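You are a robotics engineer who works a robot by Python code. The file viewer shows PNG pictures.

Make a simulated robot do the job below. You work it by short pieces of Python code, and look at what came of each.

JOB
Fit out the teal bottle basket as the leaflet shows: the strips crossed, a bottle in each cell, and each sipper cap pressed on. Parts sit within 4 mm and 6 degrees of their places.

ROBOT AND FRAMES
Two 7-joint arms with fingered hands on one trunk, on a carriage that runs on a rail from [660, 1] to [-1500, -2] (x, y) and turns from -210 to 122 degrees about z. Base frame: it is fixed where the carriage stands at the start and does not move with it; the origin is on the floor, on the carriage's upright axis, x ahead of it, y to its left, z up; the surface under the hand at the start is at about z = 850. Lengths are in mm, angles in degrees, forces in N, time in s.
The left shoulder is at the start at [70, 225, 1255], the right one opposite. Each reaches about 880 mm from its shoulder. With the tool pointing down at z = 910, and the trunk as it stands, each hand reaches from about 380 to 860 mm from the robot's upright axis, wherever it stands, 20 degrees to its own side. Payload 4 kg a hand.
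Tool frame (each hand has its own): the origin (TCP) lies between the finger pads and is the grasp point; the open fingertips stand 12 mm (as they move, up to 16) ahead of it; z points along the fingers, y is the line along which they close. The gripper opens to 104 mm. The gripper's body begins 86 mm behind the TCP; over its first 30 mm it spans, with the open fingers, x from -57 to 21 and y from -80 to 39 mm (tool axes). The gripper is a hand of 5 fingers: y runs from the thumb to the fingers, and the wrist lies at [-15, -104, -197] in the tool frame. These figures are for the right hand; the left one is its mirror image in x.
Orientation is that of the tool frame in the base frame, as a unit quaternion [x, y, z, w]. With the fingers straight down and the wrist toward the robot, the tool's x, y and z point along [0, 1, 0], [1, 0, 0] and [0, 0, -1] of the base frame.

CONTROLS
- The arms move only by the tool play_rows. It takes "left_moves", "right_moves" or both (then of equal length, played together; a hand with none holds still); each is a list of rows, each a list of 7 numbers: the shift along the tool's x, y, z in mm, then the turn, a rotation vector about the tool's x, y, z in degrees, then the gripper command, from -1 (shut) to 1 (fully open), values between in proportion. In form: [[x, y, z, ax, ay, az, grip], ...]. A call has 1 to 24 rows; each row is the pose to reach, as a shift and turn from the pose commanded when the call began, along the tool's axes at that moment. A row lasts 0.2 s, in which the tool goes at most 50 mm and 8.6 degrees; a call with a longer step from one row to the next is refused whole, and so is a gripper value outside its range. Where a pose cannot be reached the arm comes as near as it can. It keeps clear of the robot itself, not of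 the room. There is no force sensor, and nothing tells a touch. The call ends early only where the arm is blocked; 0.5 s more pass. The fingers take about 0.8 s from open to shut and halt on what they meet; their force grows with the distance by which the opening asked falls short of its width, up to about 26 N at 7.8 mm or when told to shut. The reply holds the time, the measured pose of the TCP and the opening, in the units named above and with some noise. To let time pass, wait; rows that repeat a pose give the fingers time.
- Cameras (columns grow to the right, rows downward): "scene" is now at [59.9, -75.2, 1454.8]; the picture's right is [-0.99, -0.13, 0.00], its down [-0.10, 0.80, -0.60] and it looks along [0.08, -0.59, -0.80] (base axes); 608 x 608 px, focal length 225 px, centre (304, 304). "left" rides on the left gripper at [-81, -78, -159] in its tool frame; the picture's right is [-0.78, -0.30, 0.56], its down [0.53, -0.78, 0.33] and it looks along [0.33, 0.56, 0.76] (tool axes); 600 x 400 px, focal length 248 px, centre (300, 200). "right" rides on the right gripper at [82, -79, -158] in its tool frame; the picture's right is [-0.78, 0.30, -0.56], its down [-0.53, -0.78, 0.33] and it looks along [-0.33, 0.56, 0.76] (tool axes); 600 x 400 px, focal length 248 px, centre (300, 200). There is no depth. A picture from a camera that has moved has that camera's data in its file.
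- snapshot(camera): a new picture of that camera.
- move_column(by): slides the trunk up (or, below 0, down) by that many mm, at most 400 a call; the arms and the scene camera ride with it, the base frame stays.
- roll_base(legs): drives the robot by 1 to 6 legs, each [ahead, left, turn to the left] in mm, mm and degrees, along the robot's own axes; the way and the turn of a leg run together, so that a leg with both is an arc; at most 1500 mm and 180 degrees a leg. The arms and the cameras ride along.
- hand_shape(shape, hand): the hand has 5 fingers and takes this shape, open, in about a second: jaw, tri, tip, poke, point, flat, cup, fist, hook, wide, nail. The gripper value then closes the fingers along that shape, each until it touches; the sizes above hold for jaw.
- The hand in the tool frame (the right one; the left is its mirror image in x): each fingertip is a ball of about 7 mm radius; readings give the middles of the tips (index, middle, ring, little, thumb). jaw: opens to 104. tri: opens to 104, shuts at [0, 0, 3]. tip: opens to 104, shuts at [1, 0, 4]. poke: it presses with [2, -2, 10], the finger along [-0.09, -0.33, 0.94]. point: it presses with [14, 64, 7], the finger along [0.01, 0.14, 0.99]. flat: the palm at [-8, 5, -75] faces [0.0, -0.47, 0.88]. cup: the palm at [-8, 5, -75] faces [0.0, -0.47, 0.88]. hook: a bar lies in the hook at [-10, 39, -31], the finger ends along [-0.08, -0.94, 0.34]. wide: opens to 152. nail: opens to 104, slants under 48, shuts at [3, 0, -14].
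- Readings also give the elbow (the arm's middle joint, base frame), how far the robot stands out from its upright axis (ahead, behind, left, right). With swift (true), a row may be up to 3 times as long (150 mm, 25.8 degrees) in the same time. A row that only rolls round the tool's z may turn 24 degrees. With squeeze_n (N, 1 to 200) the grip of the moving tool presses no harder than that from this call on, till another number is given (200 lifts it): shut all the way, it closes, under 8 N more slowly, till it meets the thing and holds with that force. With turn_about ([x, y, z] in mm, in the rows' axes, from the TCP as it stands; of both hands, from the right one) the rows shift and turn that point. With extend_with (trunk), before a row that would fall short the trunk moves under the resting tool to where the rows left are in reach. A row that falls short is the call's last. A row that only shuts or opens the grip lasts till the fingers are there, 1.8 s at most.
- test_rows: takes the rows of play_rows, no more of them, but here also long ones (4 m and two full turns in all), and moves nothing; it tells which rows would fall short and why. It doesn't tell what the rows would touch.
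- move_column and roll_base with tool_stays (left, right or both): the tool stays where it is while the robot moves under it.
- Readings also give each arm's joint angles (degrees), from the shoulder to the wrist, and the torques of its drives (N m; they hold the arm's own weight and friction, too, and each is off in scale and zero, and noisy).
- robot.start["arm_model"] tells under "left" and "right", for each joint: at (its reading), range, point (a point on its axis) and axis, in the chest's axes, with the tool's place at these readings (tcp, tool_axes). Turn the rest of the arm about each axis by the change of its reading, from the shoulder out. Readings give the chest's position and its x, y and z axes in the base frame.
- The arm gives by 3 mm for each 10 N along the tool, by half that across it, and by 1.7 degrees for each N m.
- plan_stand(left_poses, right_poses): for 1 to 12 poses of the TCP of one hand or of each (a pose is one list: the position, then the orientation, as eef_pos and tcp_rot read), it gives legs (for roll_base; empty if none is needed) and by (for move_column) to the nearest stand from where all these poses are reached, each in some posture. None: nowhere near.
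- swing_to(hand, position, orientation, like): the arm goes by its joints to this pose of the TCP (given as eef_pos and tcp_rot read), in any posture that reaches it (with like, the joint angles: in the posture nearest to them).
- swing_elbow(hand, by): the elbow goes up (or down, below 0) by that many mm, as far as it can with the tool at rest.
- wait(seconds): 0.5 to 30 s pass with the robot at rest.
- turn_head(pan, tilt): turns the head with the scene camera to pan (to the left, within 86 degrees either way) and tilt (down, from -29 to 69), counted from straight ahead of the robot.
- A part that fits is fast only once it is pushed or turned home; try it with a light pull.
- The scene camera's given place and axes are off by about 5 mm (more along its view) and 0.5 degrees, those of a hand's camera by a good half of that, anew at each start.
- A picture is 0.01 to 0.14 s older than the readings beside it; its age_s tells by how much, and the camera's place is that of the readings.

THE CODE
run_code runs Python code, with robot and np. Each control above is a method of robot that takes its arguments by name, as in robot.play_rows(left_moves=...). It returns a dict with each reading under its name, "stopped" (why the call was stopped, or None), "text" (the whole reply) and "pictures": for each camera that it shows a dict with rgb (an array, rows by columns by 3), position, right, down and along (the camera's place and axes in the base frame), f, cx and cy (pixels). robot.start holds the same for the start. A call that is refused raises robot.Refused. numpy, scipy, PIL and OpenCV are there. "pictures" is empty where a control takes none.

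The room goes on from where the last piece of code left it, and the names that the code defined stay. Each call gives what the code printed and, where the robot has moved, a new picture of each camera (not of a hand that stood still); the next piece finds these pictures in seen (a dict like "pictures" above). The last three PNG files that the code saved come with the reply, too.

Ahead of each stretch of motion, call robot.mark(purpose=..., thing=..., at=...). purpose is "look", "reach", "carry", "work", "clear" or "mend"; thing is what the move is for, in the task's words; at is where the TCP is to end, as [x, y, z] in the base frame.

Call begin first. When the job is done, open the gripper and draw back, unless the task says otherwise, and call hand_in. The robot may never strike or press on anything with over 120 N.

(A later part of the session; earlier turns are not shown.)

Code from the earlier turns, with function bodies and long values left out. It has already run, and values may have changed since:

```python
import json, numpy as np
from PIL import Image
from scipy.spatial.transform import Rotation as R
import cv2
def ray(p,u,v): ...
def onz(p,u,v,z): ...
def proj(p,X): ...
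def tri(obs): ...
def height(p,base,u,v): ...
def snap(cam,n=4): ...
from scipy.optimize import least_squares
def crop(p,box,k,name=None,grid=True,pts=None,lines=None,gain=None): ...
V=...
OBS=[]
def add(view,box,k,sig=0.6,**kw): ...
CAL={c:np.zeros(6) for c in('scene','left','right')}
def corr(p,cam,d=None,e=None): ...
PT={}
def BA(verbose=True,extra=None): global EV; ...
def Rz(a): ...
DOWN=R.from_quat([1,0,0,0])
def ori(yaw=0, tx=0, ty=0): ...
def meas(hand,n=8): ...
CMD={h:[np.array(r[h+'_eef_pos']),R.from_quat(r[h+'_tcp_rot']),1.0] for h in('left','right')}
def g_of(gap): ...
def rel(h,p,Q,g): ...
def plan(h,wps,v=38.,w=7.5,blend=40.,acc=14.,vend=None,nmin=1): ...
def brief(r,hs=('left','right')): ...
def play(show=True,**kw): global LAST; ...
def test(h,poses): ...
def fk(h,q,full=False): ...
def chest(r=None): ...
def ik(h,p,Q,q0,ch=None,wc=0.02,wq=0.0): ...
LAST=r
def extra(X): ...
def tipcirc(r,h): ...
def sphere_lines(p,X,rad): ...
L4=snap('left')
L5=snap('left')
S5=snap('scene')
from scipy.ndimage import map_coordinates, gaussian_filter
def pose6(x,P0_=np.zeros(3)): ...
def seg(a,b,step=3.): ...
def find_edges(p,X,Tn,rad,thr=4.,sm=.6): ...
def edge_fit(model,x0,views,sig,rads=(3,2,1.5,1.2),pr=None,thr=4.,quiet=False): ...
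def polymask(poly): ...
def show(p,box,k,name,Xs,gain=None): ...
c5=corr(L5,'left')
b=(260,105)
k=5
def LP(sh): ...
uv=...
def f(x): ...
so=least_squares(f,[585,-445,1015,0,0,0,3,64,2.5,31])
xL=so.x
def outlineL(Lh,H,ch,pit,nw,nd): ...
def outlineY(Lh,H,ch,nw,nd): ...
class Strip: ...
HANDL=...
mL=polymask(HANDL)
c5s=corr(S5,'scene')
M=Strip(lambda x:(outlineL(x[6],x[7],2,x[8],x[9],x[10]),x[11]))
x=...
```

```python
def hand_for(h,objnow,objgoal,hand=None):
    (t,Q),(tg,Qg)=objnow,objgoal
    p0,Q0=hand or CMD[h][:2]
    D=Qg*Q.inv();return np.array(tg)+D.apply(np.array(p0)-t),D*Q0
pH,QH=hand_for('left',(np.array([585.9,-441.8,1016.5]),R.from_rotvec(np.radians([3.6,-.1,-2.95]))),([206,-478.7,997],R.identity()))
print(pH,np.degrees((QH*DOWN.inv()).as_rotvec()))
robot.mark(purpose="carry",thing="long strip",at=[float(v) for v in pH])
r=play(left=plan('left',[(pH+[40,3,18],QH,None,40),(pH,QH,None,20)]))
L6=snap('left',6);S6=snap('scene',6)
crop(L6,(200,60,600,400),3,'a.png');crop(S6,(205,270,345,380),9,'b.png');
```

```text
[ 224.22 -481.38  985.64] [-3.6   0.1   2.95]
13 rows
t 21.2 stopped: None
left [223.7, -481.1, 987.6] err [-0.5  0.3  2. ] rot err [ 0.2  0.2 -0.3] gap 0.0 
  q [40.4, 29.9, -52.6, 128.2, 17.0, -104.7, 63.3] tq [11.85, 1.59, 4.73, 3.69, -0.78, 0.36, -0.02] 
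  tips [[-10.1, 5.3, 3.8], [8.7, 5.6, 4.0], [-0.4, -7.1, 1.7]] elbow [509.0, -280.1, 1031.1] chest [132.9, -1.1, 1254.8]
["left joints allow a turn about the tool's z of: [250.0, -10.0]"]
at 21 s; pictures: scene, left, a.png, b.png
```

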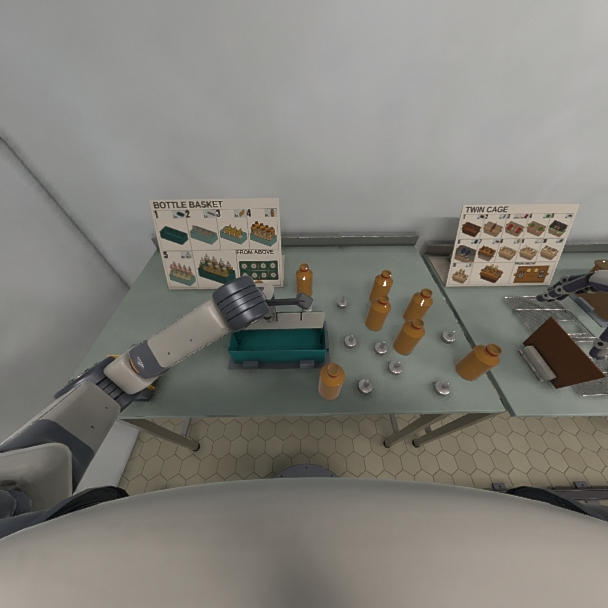

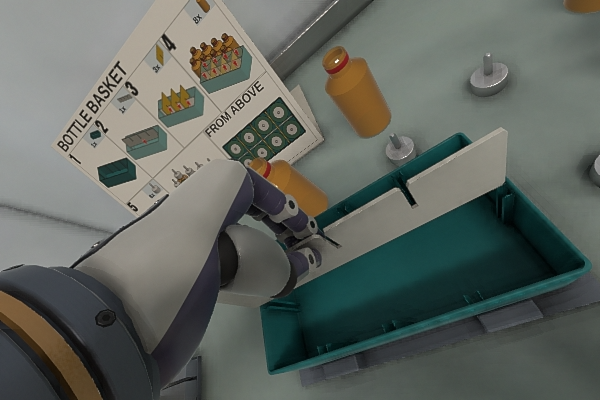

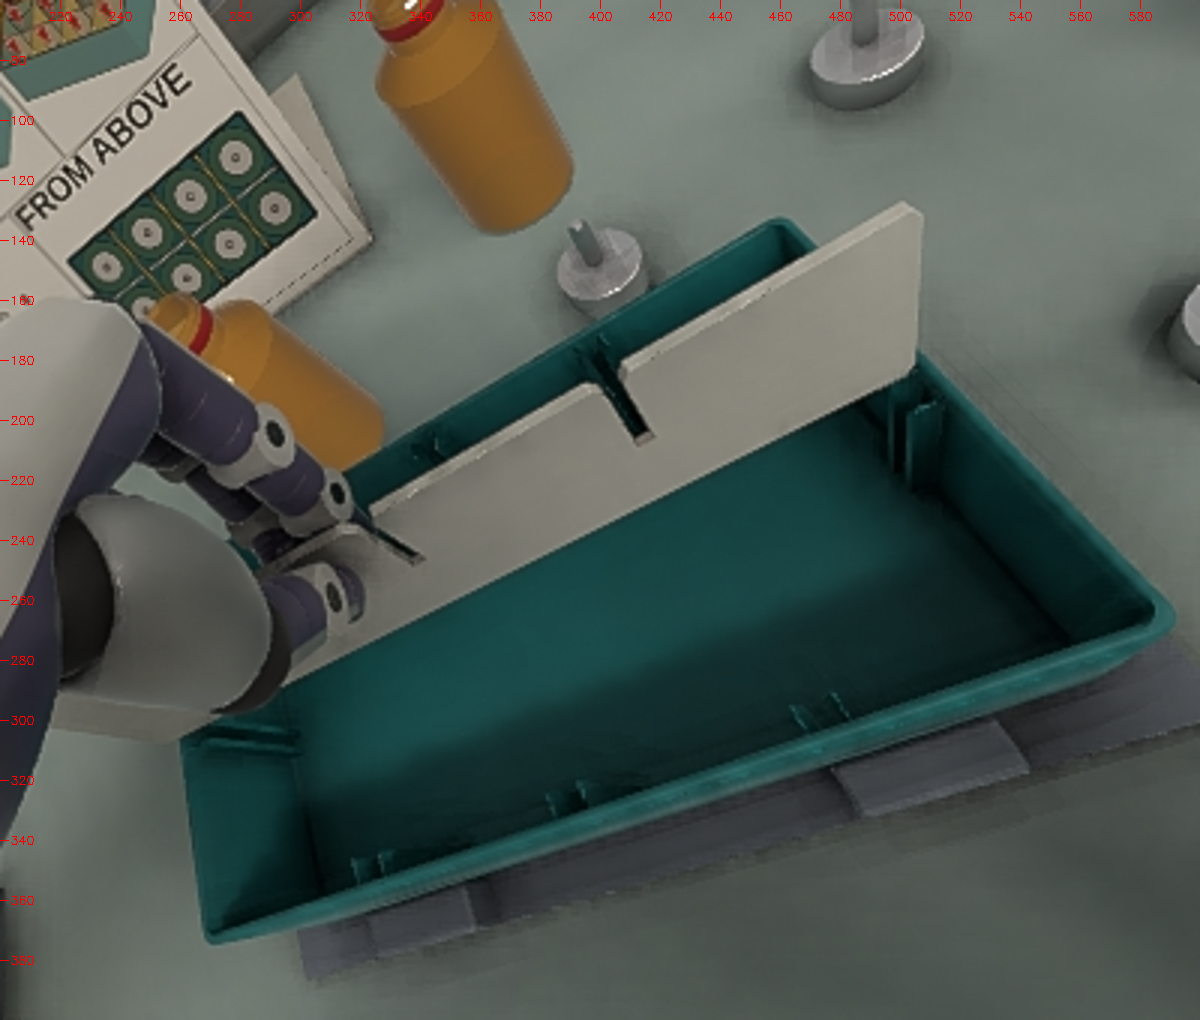

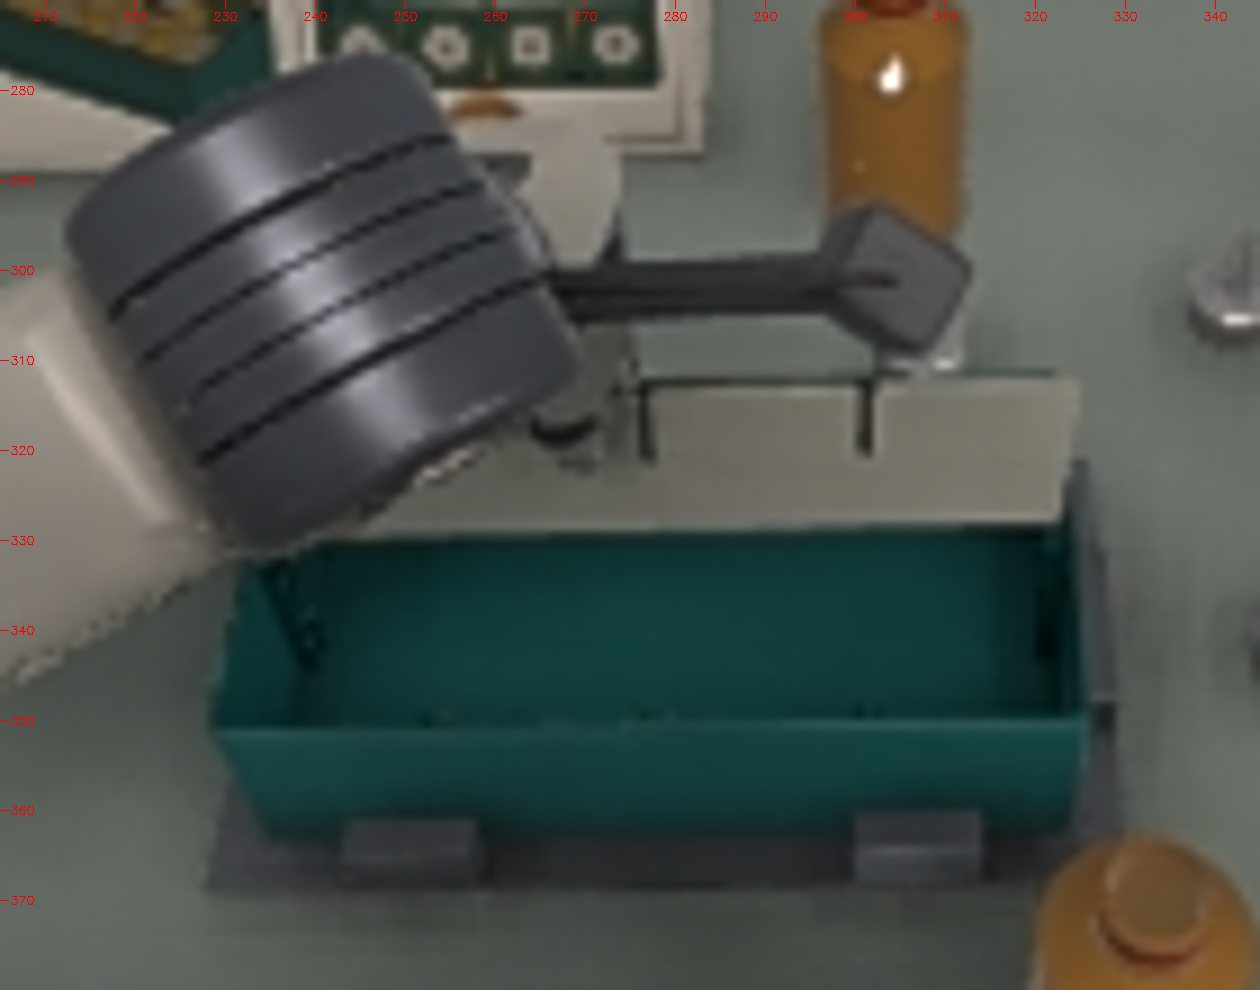

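```python
V['L6']=('left',L6);V['S6']=('scene',S6);V['L5']=('left',L5);V['S5']=('scene',S5)
crop(L6,(470,160,600,300),9,'a.png',gain=2.2);crop(L6,(240,280,410,385),8,'b.png',gain=2.2);crop(L6,(0,0,330,220),4,'c.png',False);
```

```text
at 21 s; pictures: a.png, b.png, c.png
```

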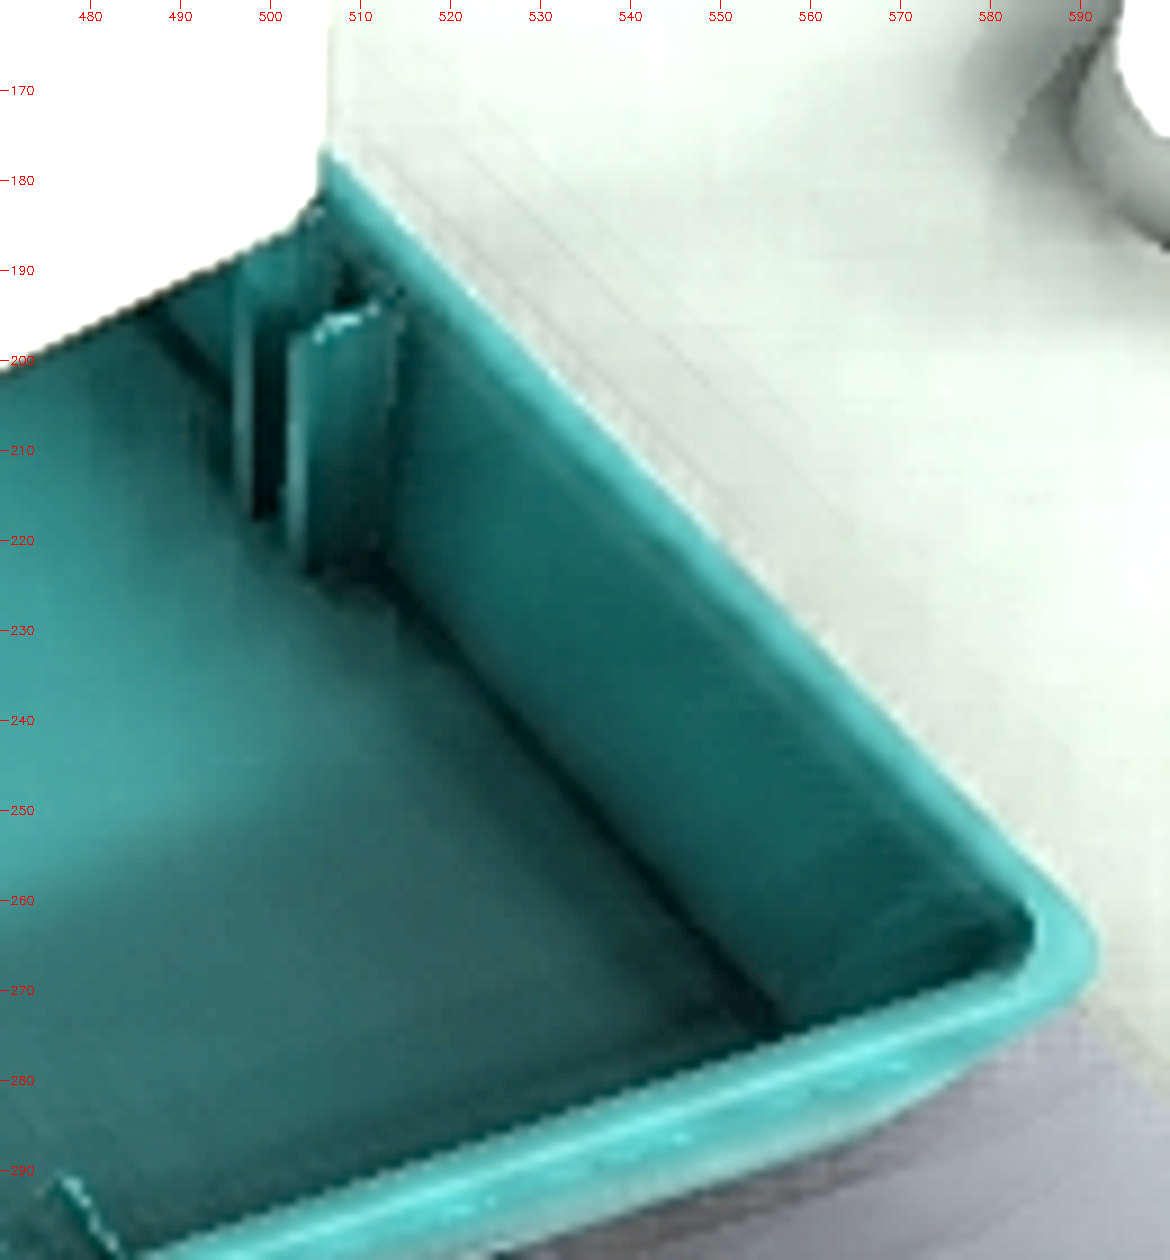

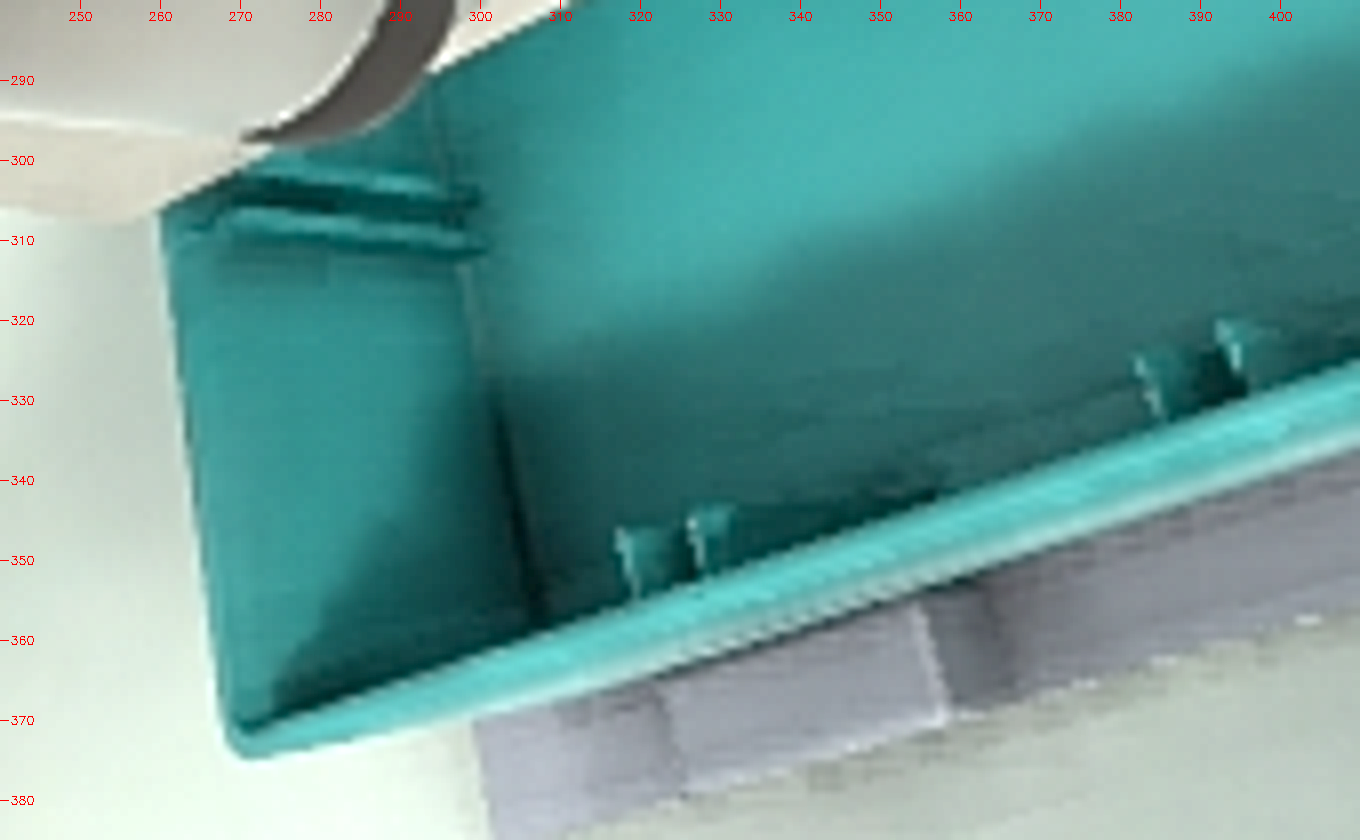

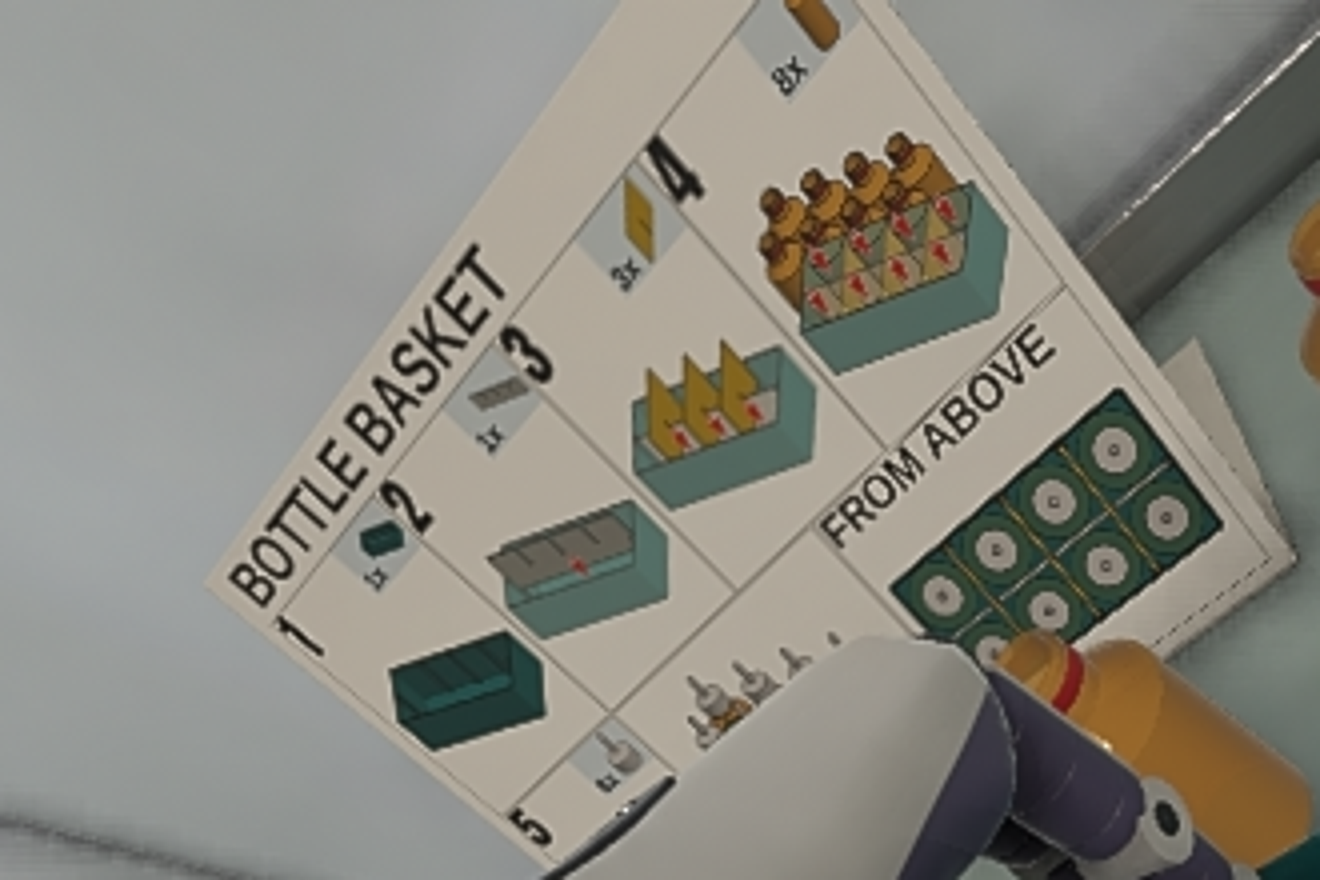

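```python
class Joint:
    def __init__(s): s.x={};s.pr={};s.terms=[];s.edges=[]
    def var(s,n,v,sig,pr=None): s.x[n]=np.array(v,float);s.pr[n]=(np.array(v if pr is None else pr,float),np.ones(len(v))*sig)
    def view(s,v):
        if 'e'+v not in s.x: s.var('e'+v,np.zeros(6),np.array([.5,.5,.5,.05,.05,.05]))
        return ['c'+V[v][0],'e'+v]
    def cam(s,v,x=None):
        x=x or s.x; return corr(V[v][1],V[v][0],x['c'+V[v][0]],x['e'+v])
    def point(s,v,n,u,w,sig):
        s.terms.append((s.view(v)+[n],lambda x:(proj(s.cam(v,x),x[n])-[u,w])/sig))
    def edge(s,v,model,deps,mask=None,sig=.5,thr=4.):
        s.edges.append(dict(v=v,model=model,deps=s.view(v)+deps,od=deps,mask=mask,sig=sig,thr=thr))
    def XT(s,e,x=None):
        x=x or s.x;p=s.cam(e['v'],x);return p,e['model'](np.concatenate([x[d] for d in e['od']]),e['v'],p)
    def solve(s,rads=(2.5,1.5,1.2),its=3,quiet=False):
        names=list(s.x);off=dict(zip(names,np.cumsum([0]+[len(s.x[n]) for n in names])));N=sum(len(v) for v in s.x.values())
        for rad in rads:
            T=list(s.terms)
            for e in s.edges:
                p,(X,Tn)=s.XT(e);raw=V[e['v']][1]
                if ('sm',.6) not in raw: raw[('sm',.6)]=gaussian_filter(raw['rgb'].astype(float),(.6,.6,0));p[('sm',.6)]=raw[('sm',.6)]
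                q,n,ok=find_edges(p,X,Tn,rad,e['thr'])
                if e['mask'] is not None: ok&=e['mask'](proj(p,X),X)
                def fn(x,e=e,q=q,n=n,ok=ok):
                    p,(X,_)=s.XT(e,x);return ((proj(p,X)-q)*n).sum(1)[ok]/e['sig']
                e['fn']=fn;e['ok']=ok;T.append((e['deps'],fn))
            for it in range(its):
                H=np.zeros((N,N));g=np.zeros(N)
                for n_ in names:
                    i=np.arange(len(s.x[n_]))+off[n_];m,sg=s.pr[n_];H[i,i]+=1/sg**2;g[i]+=(s.x[n_]-m)/sg**2
                for deps,fn in T:
                    r0=np.atleast_1d(fn(s.x))
                    if not len(r0): continue
                    J=[];idx=[]
                    for d in deps:
                        for k in range(len(s.x[d])):
                            x2=dict(s.x);x2[d]=s.x[d].copy();x2[d][k]+=1e-3;J.append((fn(x2)-r0)/1e-3);idx.append(off[d]+k)
                    J=np.array(J).reshape(len(idx),-1).T;w=1/(1+(r0/1.5)**2)
                    H[np.ix_(idx,idx)]+=J.T@(J*w[:,None]);g[idx]+=J.T@(w*r0)
                dx=-np.linalg.solve(H,g)
                for n_ in names: s.x[n_]=s.x[n_]+dx[off[n_]:off[n_]+len(s.x[n_])]
        sd=np.sqrt(np.diag(np.linalg.inv(H)));s.sd={n:sd[off[n]:off[n]+len(s.x[n])] for n in names}
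        if not quiet: print(' '.join('%s/%s:%d,%.2f'%(e['v'],e['od'][0],e['ok'].sum(),np.median(abs(e['fn'](s.x)))*e['sig'] if e['ok'].any() else 0) for e in s.edges))
    def show(s,v,box,k,name,gain=None):
        Xs=[s.XT(e)[1][0][e.get('ok',slice(None))] for e in s.edges if e['v']==v];show(s.cam(v),box,k,name,Xs,gain)
class Basket:
    def __init__(s): s.vis={}
    def __call__(s,x,nme,p):
        cx,cy,zt,yaw,a,b,rr=x;Q=Rz(yaw);t=np.array([cx,cy,zt-rr]);c=Q.inv().apply(p['position']-t)
        if nme not in s.vis: s.vis[nme]=(p['f']/np.linalg.norm(c),c.copy())
        sc,c0=s.vis[nme];X=[];Tn=[]
        for A,B,nr,d0 in(((-a,b),(a,b),(0,1),64),((-a,-b),(a,-b),(0,-1),64),((a,-b),(a,b),(1,0),127),((-a,-b),(-a,b),(-1,0),127)):
            A=np.r_[A,0];B=np.r_[B,0];nr=np.r_[nr,0];ln=254 if d0==64 else 128;n=max(3,int(ln*sc/5));u=(7+(np.arange(n)+.5)/n*(ln-14))/ln
            P=A+u[:,None]*(B-A);tt=(B-A)/np.linalg.norm(B-A);m=np.cross(tt,c-A);m/=np.linalg.norm(m)
            if m@nr<0:m=-m
            out=c0@nr-d0
            for sg in([1] if out<-25 else [-1] if out>0 else [1,-1]):
                X.append(P+sg*rr*m);Tn.append(np.tile(tt,(n,1)))
        return t+Q.apply(np.vstack(X)),Q.apply(np.vstack(Tn))
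def both(*ms): return lambda uv,X: np.all([m(uv,X) for m in ms],0)
add('L6',(200,60),3,cA=(577,224));add('L6',(0,0),4,leafbr=(1297,560),leaftl=(205,583))
add('S1',(145,190),8,leafbr=(1104,776),leaftl=(33,80));add('L1',(270,220),7,leafbr=(325,213));add('S0',(70,130),4,leaftl=(415,137))
add('L5',(260,105),5,leafbl=(178,194))
BA(False,extra=extra)
J=Joint()
for c_ in CAL: J.var('c'+c_,CAL[c_],np.array([3,3,5,.35,.35,.35])*(1 if c_=='scene' else .6),np.zeros(6))
skip=lambda n:n[0] in 'BLY' 
for n in PT:
    if not skip(n): J.var(n,PT[n],100.)
for o in OBS:
    if o[1] in J.x: J.point(*o)
J.var('basket',[206,-478.7,925.5,0,126.5,63,1.5],np.array([5,5,5,2,3,3,.5]));BK=Basket()
mLo=polymask([(0,400),(0,260),(210,152),(250,155),(306,182),(306,198),(260,212),(290,260),(305,290),(352,322),(352,348),(330,350),(270,325),(220,310),(160,400)])
mRo=lambda uv,X=None:mLo(np.c_[600-uv[:,0],uv[:,1]])
J.edge('S1',BK,['basket'],sig=.35);J.edge('S2',BK,['basket'],sig=.35);J.edge('L1',BK,['basket'],mLo);J.edge('R0',BK,['basket'],mRo);J.edge('L2',BK,['basket']);J.edge('L5',BK,['basket'])
J.edge('S0',BK,['basket'],lambda uv,X:uv[:,0]<264)
J.edge('S6',BK,['basket'],lambda uv,X:uv[:,1]>334,sig=.35)
J.edge('L6',BK,['basket'],both(mL,polymask([(250,310),(300,240),(400,178),(502,122),(512,130),(510,185)])))
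J.var('shL',[124,62,63.8,2,31,3],np.array([3,3,2,1,2,.5]))
mk=lambda:Strip(lambda x:(outlineL(x[6],x[7],2,x[8],x[9],x[10]),x[11]))
SL=mk()
J.var('Lrack',[585.6,-444.8,922.7,0,0,0],np.array([5,5,5,3,.1,1]))
J.edge('L2',SL,['Lrack','shL'],both(mLo,lambda uv,X:(X[:,2]>897)|(X[:,0]<515)))
J.edge('L3',SL,['Lrack','shL'],both(lambda uv,X:uv[:,0]>326,lambda uv,X:(X[:,2]>897)|(X[:,0]<525)))
J.edge('L0',SL,['Lrack','shL'],lambda uv,X:(X[:,2]>897)|(X[:,0]>685))
J.edge('S1',SL,['Lrack','shL'],lambda uv,X:(X[:,2]>897)|(X[:,0]<515),sig=.35)
J.var('L5p',xL[:6],10.);J.edge('L5',SL,['L5p','shL'],mL);J.edge('S5',SL,['L5p','shL'],polymask([(0,280),(100,285),(120,310),(120,335),(75,332),(0,335)]),sig=.35)
c6=corr(L6,'left');uv=np.array([(912,208),(921,218),(915,367),(905,381),(624,374),(654,435),(640,444),(424,558),(412,563),(170,744)])/3+(200,60)
def f(x):
    t,Q=pose6(x);q=np.array([[-122,0],[-124,-2],[-124,-60],[-122,-62],[-67.8,0],[-65.8,-31],[-61.8,-31],[-2,-31],[2,-31],[123,-61]]);X=t+Q.apply(np.c_[q[:,0],np.full(len(q),1.5),q[:,1]])
    return (proj(c6,X)-uv).ravel()
so=least_squares(f,[206,-478,997,0,0,0]);print(so.x,so.fun.round(1))
J.var('L6p',so.x,10.);J.edge('L6',SL,['L6p','shL'],polymask([(0,400),(0,260),(210,152),(250,155),(300,188),(322,212),(327,236),(316,246),(325,252),(325,268),(318,276),(300,288),(285,300),(220,293),(215,330),(160,400)]))
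J.edge('S6',SL,['L6p','shL'],lambda uv,X:((uv[:,0]>273)|(uv[:,1]>326)&(uv[:,0]>246))&(uv[:,1]>314),sig=.35)
J.solve()
for n in('cscene','cleft','cright','basket','shL','Lrack','L5p','L6p','eL6'): print(n,J.x[n],J.sd[n])
J.show('L6',(210,110,600,390),3,'a.png',1.5);J.show('S6',(215,300,340,375),9,'b.png',1.5);J.show('S1',(80,300,340,375),5,'c.png',1.5)
```

```text
[ 205.07 -481.69  997.55    2.82   -0.83    1.14] [-1.5  2.2 -0.6 -1.1  0.8 -0.3  1.2 -2.2  1.2 -0.7  0.2  1.1 -0.4  0.9
  0.7 -0.   0.5  0.5 -2.2 -0.9]
S1/basket:52,0.19 S2/basket:52,0.19 L1/basket:45,0.16 R0/basket:39,0.13 L2/basket:7,0.10 L5/basket:4,0.14 S0/basket:18,0.08 S6/basket:24,0.19 L6/basket:108,0.16 L2/Lrack:205,0.07 L3/Lrack:220,0.08 L0/Lrack:31,0.08 S1/Lrack:47,0.20 L5/L5p:293,0.07 S5/L5p:56,0.26 L6/L6p:318,0.07 S6/L6p:48,0.29
cscene [-7.76  2.63  3.31 -0.08 -0.13 -0.05] [1.41 1.58 1.36 0.13 0.11 0.07]
cleft [-0.21 -1.6  -0.22 -0.03 -0.42  0.31] [0.96 0.9  1.24 0.07 0.09 0.07]
cright [ 1.43  0.15  0.91 -0.01  0.17 -0.05] [1.23 1.11 1.47 0.15 0.16 0.11]
basket [ 205.42 -479.59  924.69    0.05  127.46   63.72    0.49] [0.68 0.58 1.47 0.08 0.18 0.11 0.15]
shL [124.41  64.81  63.73   2.07  31.01   3.11] [0.32 0.38 0.18 0.03 2.   0.04]
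Lrack [ 585.11 -444.7   923.22    0.17   -0.03    0.1 ] [0.75 0.72 1.54 0.16 0.08 0.09]
L5p [ 584.34 -441.65 1016.68    3.65   -0.24   -2.89] [0.81 0.84 1.54 0.17 0.13 0.1 ]
L6p [ 204.25 -481.    998.15    1.8    -1.08    1.41] [0.74 0.67 1.5  0.19 0.11 0.09]
eL6 [-0.26  0.35 -0.07 -0.   -0.01  0.05] [0.39 0.37 0.37 0.05 0.05 0.04]
at 21 s; pictures: a.png, b.png, c.png
```

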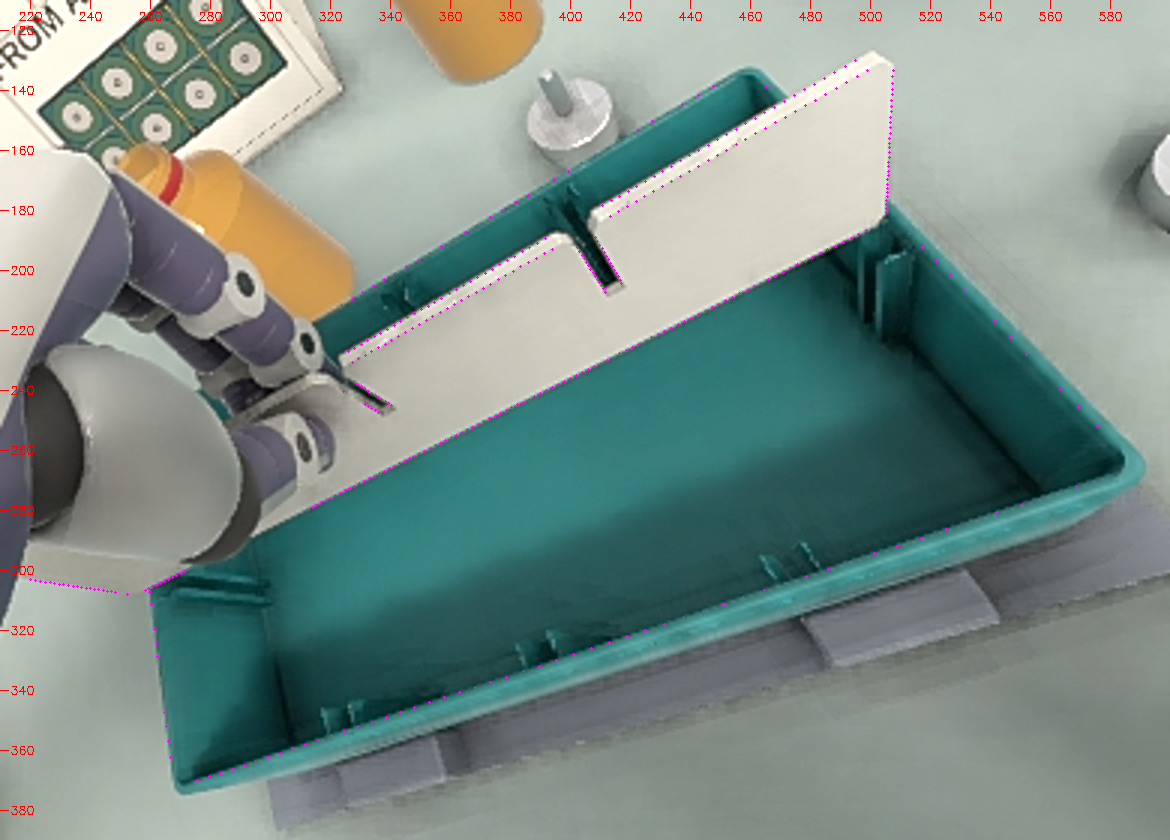

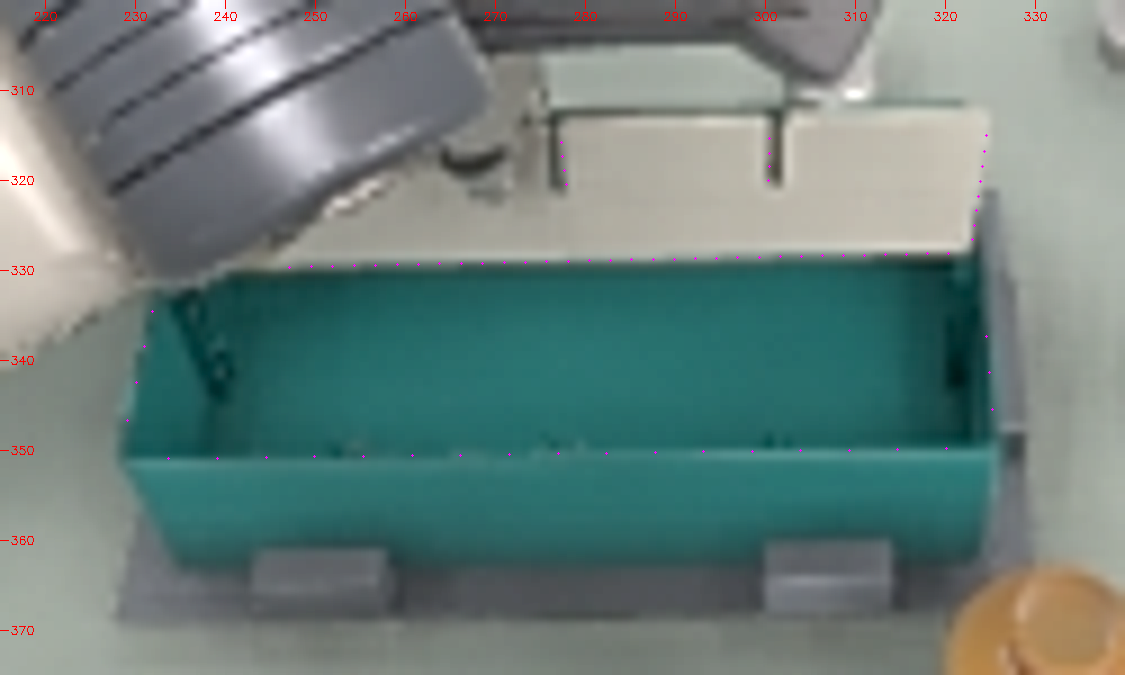

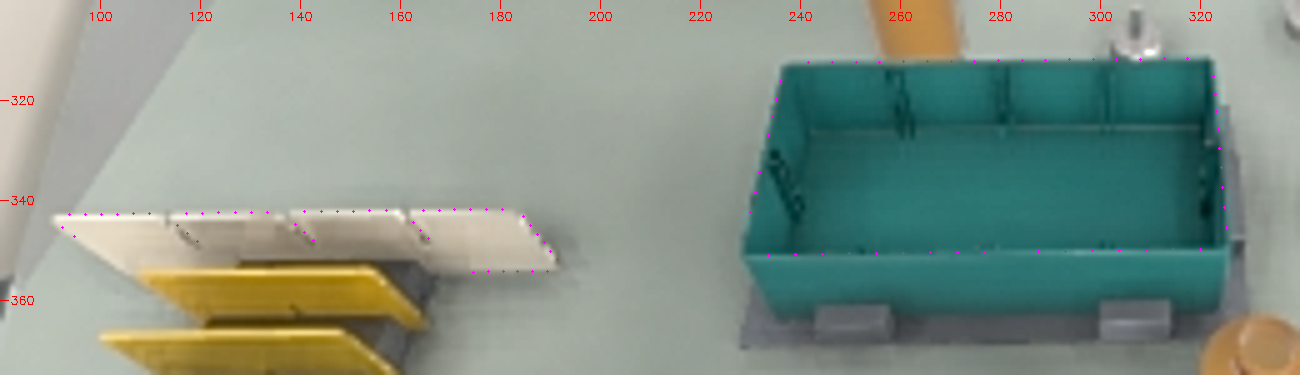

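```python
c6=J.cam('L6')
A_=lambda x,y:np.array([470+x/9,160+y/9]);B_=lambda x,y:np.array([240+x/8,280+y/8]);C_=lambda x,y:np.array([200+x/3,60+y/3])
def ld(p,X,uv):
    a,b=proj(p,X),proj(p,X+[0,0,-20.]);d=(b-a)/np.linalg.norm(b-a);return np.cross(d,uv-a)
def f(x):
    cx,cy,yaw,d,gy,gt,zr=x;W=lambda a,b,z:np.r_[cx,cy,0]+Rz(yaw).apply([a,b,z]);o=[]
    for sx,sy,uvs in((-1,1,[A_(296,360),A_(296,560)]),(-1,-1,[A_(243,290),A_(243,500)]),(1,1,[B_(270,221),B_(450,242)]),(1,-1,[B_(280,171),B_(430,187)])):
        o+=[ld(c6,W(sx*(127.4-d),sy*gy,900),u) for u in uvs]
    for a,b,u in((63.7+gt,1,B_(622,535)),(63.7-gt,1,B_(693,518)),(gt,1,B_(1140,362)),(-gt,1,B_(1222,327)),(-63.7-gt,1,A_(65,1183)),(-63.7+gt,1,C_(795,707))):
        o+=list(proj(c6,W(a,b*(63.7-d),zr))-u)
    o+=list(proj(c6,W(-(127.4-d),gt,zr))-A_(322,330))
    return np.array(o)
so=least_squares(f,[205.4,-479.6,0,9,3,4,920]);print(so.x,so.fun.round(1))
crop(L6,(325,160,420,225),12,'a.png',gain=2.2);
t=robot.test_rows(left_moves=[rel('left',CMD['left'][0]+[1,0,-76],CMD['left'][1],-1)]);print(t['text'])
q=np.array(LAST['left_joint angles']);print(ik('left',CMD['left'][0]+[1,0,-76],CMD['left'][1],q,wc=0,wq=.02))
```

```text
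[ 204.58 -478.58    0.15    7.78    3.68    4.44  923.24] [ 1.1 -0.2  0.3  0.2 -0.1  0.3 -0.  -0.4  0.3  0.6 -0.4 -0.2  0.2 -0.6
  0.1  0.1  0.1 -0.2 -0.8  0.2 -0.9  0. ]
every row is in reach
left fingertips at the last pose, as now bent (base frame): [[217.0, -487.0, 906.0], [234.0, -486.0, 906.0], [250.0, -472.0, 975.0], [262.0, -470.0, 980.0], [225.0, -475.0, 907.0]]
(array([ 33.24,  32.05, -57.9 , 122.98,   8.87, -93.57,  65.98]), np.float64(0.003246224432077225), array([ 520.64, -248.12, 1012.05]))
at 21 s; pictures: scene, a.png
```

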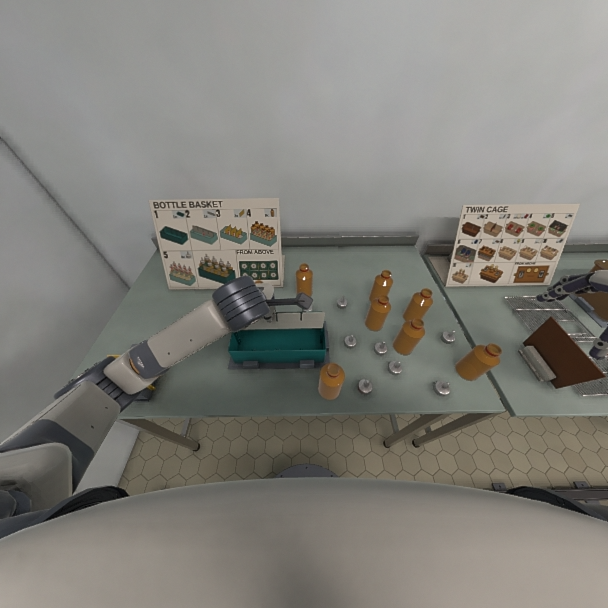

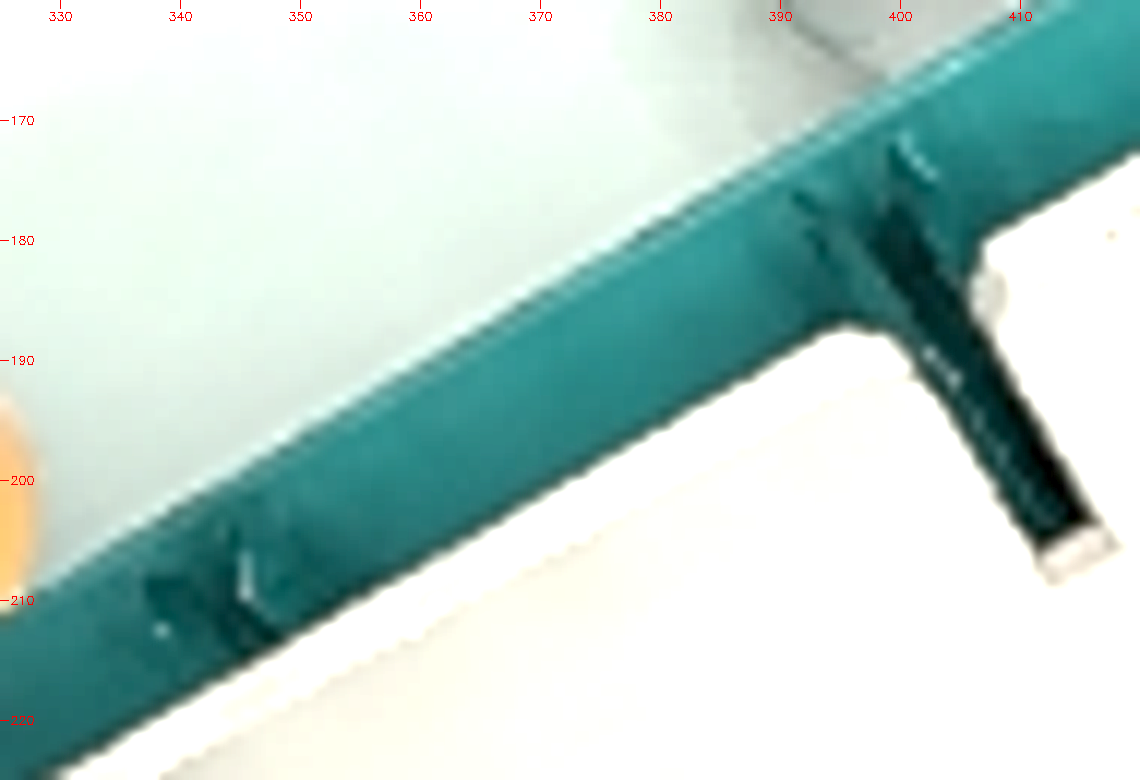

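```python
for c_ in CAL: CAL[c_]=J.x['c'+c_].copy()
shL=J.x['shL'].copy();BX=J.x['basket'].copy()
pH,QH=hand_for('left',pose6(J.x['L6p']),([205,-479.1,992],R.identity()))
print(pH,np.degrees((QH*DOWN.inv()).as_rotvec()))
robot.mark(purpose="carry",thing="long strip",at=[float(v) for v in pH])
r=play(left=plan('left',[(pH,QH,None,8)],nmin=2))
mL2=polymask([(0,400),(0,260),(210,152),(250,155),(300,188),(322,212),(327,236),(316,246),(325,252),(325,268),(318,276),(300,288),(285,300),(220,293),(215,330),(160,400)])
def fitL(p,x0,zmin=0):
    M=Strip(lambda x:(outlineL(shL[0],shL[1],2,shL[2],shL[3],shL[4]),shL[5]))
    x=edge_fit(M,x0,{'l':(p,both(mL2,lambda uv,X:X[:,2]>zmin),1)},[5,5,5,5,5,5],rads=(3,2,1.5,1.2));return x,M
def fitB(p,mask):
    M=Basket();x=edge_fit(M,BX,{'l':(p,mask,1)},[3,3,.01,.01,.01,.01,.01],rads=(2,1.2));return x,M
L7=snap('left',6);c7=corr(L7,'left')
x,M=fitL(c7,[205,-479.1,992,0,0,0]);print(x)
xb,Mb=fitB(c7,both(mL,polymask([(250,310),(300,240),(400,178),(502,122),(512,130),(510,185)])));print(xb)
show(c7,(210,110,600,390),3,'a.png',[M(x,'l',c7)[0],Mb(xb,'l',c7)[0]],1.5)
crop(L7,(470,150,540,230),12,'b.png',gain=2);crop(L7,(235,280,315,330),12,'c.png',gain=2);
```

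```text
[ 224.72 -480.37  979.14] [-5.37  1.27  1.58]
2 rows
t 22.1 stopped: None
left [223.9, -480.3, 979.5] err [-0.8  0.1  0.4] rot err [-0.  -0.1  0.4] gap 0.0 
  q [38.6, 31.5, -53.2, 129.3, 14.8, -101.4, 63.7] tq [11.03, 2.32, 4.73, 3.74, -0.61, 0.4, -0.04] 
  tips [[-10.1, 5.3, 3.8], [8.7, 5.6, 4.0], [-0.4, -7.1, 1.7]] elbow [517.8, -273.1, 1027.6] chest [132.6, -1.2, 1254.8]
["left joints allow a turn about the tool's z of: [250.0, -20.0]"]
l 324 of 514 median |res| 0.07
[ 204.16 -478.03  990.83   -0.09   -0.28    0.48]
l 110 of 158 median |res| 0.18
[ 205.37 -478.76  924.68    0.05  127.45   63.72    0.49]
at 22 s; pictures: scene, left, a.png, b.png, c.png
```

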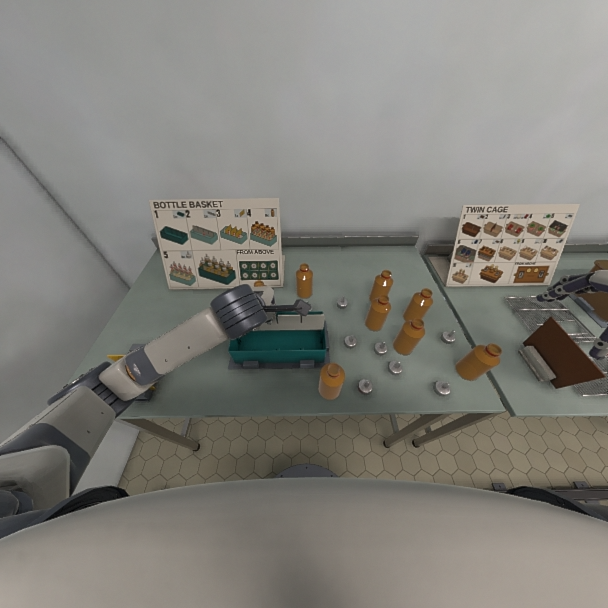

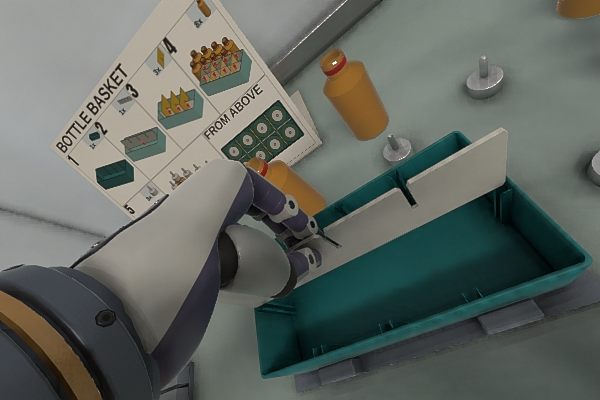

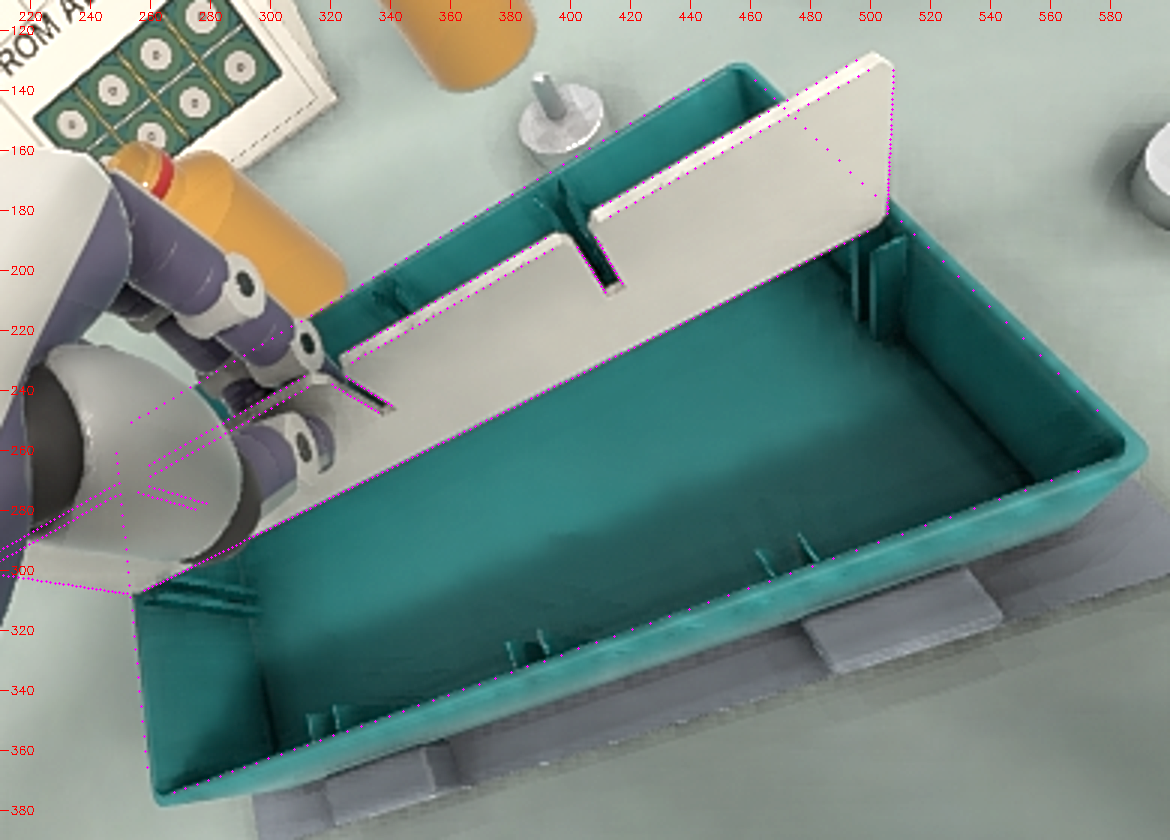

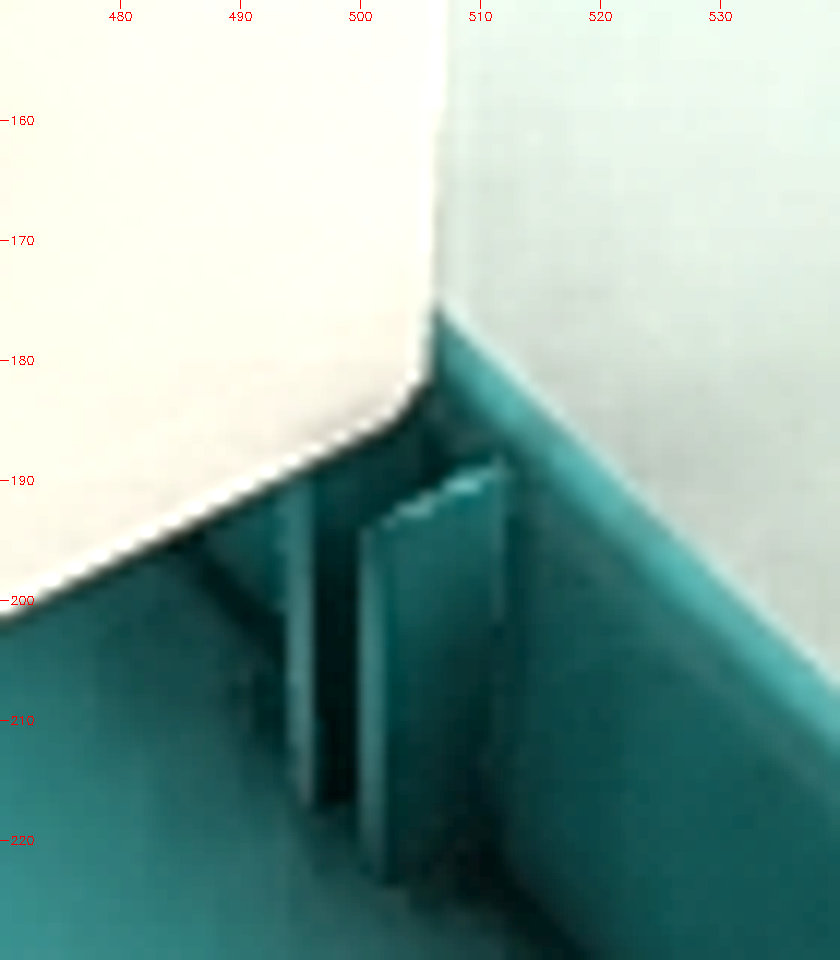

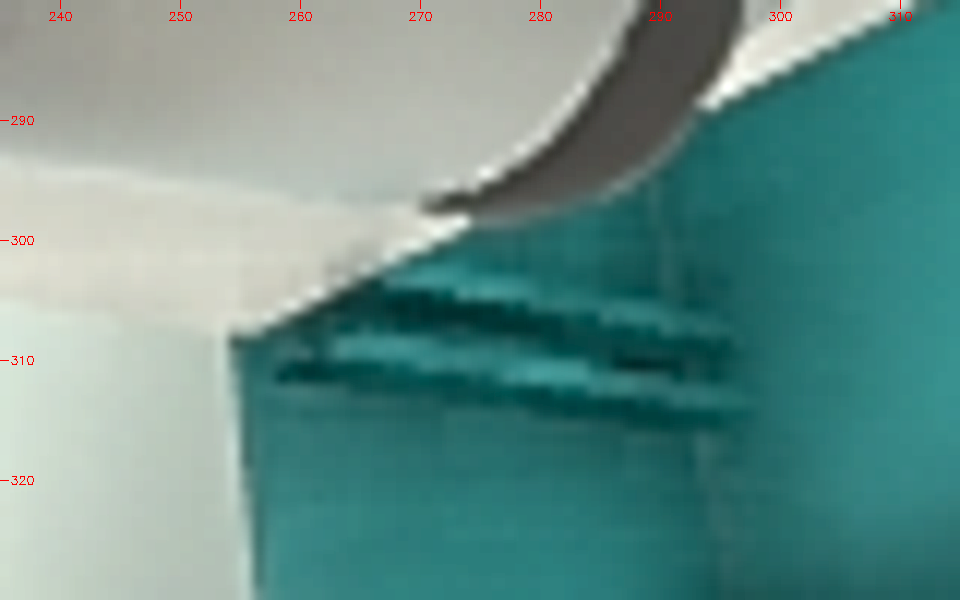

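```python
pH,QH=hand_for('left',pose6(x),([204.8,-478.4,991],Rz(0.15)))
robot.mark(purpose="carry",thing="long strip",at=[float(v) for v in pH-[0,0,69]])
r=play(left=plan('left',[(pH-[0,0,1.5],QH,None,4),(pH-[0,0,22],QH,None,7)],blend=1))
L8=snap('left',4);c8=corr(L8,'left')
x8,M=fitL(c8,[204.8,-478.4,969,0,0,0]);print(x8)
show(c8,(210,110,600,390),3,'a.png',[M(x8,'l',c8)[0]],1.5)
crop(L8,(470,150,540,230),12,'b.png',gain=2);crop(L8,(215,280,295,330),12,'c.png',gain=2);
```

```text
4 rows
t 23.2 stopped: None
left [226.0, -480.8, 956.5] err [ 0.7  0.  -0.7] rot err [0.  0.1 0.2] gap 0.0 
  q [35.9, 32.7, -54.0, 128.0, 13.0, -97.0, 63.8] tq [10.89, 2.73, 4.62, 4.06, -0.77, 0.42, -0.01] 
  tips [[-10.1, 5.3, 3.8], [8.7, 5.6, 4.0], [-0.4, -7.1, 1.7]] elbow [521.4, -255.5, 1020.7] chest [132.8, -1.1, 1254.8]
["left joints allow a turn about the tool's z of: [250.0, -20.0]"]
l 279 of 521 median |res| 0.07
[ 204.26 -478.32  970.98    0.21    0.      0.16]
at 23 s; pictures: scene, left, a.png, b.png, c.png
```

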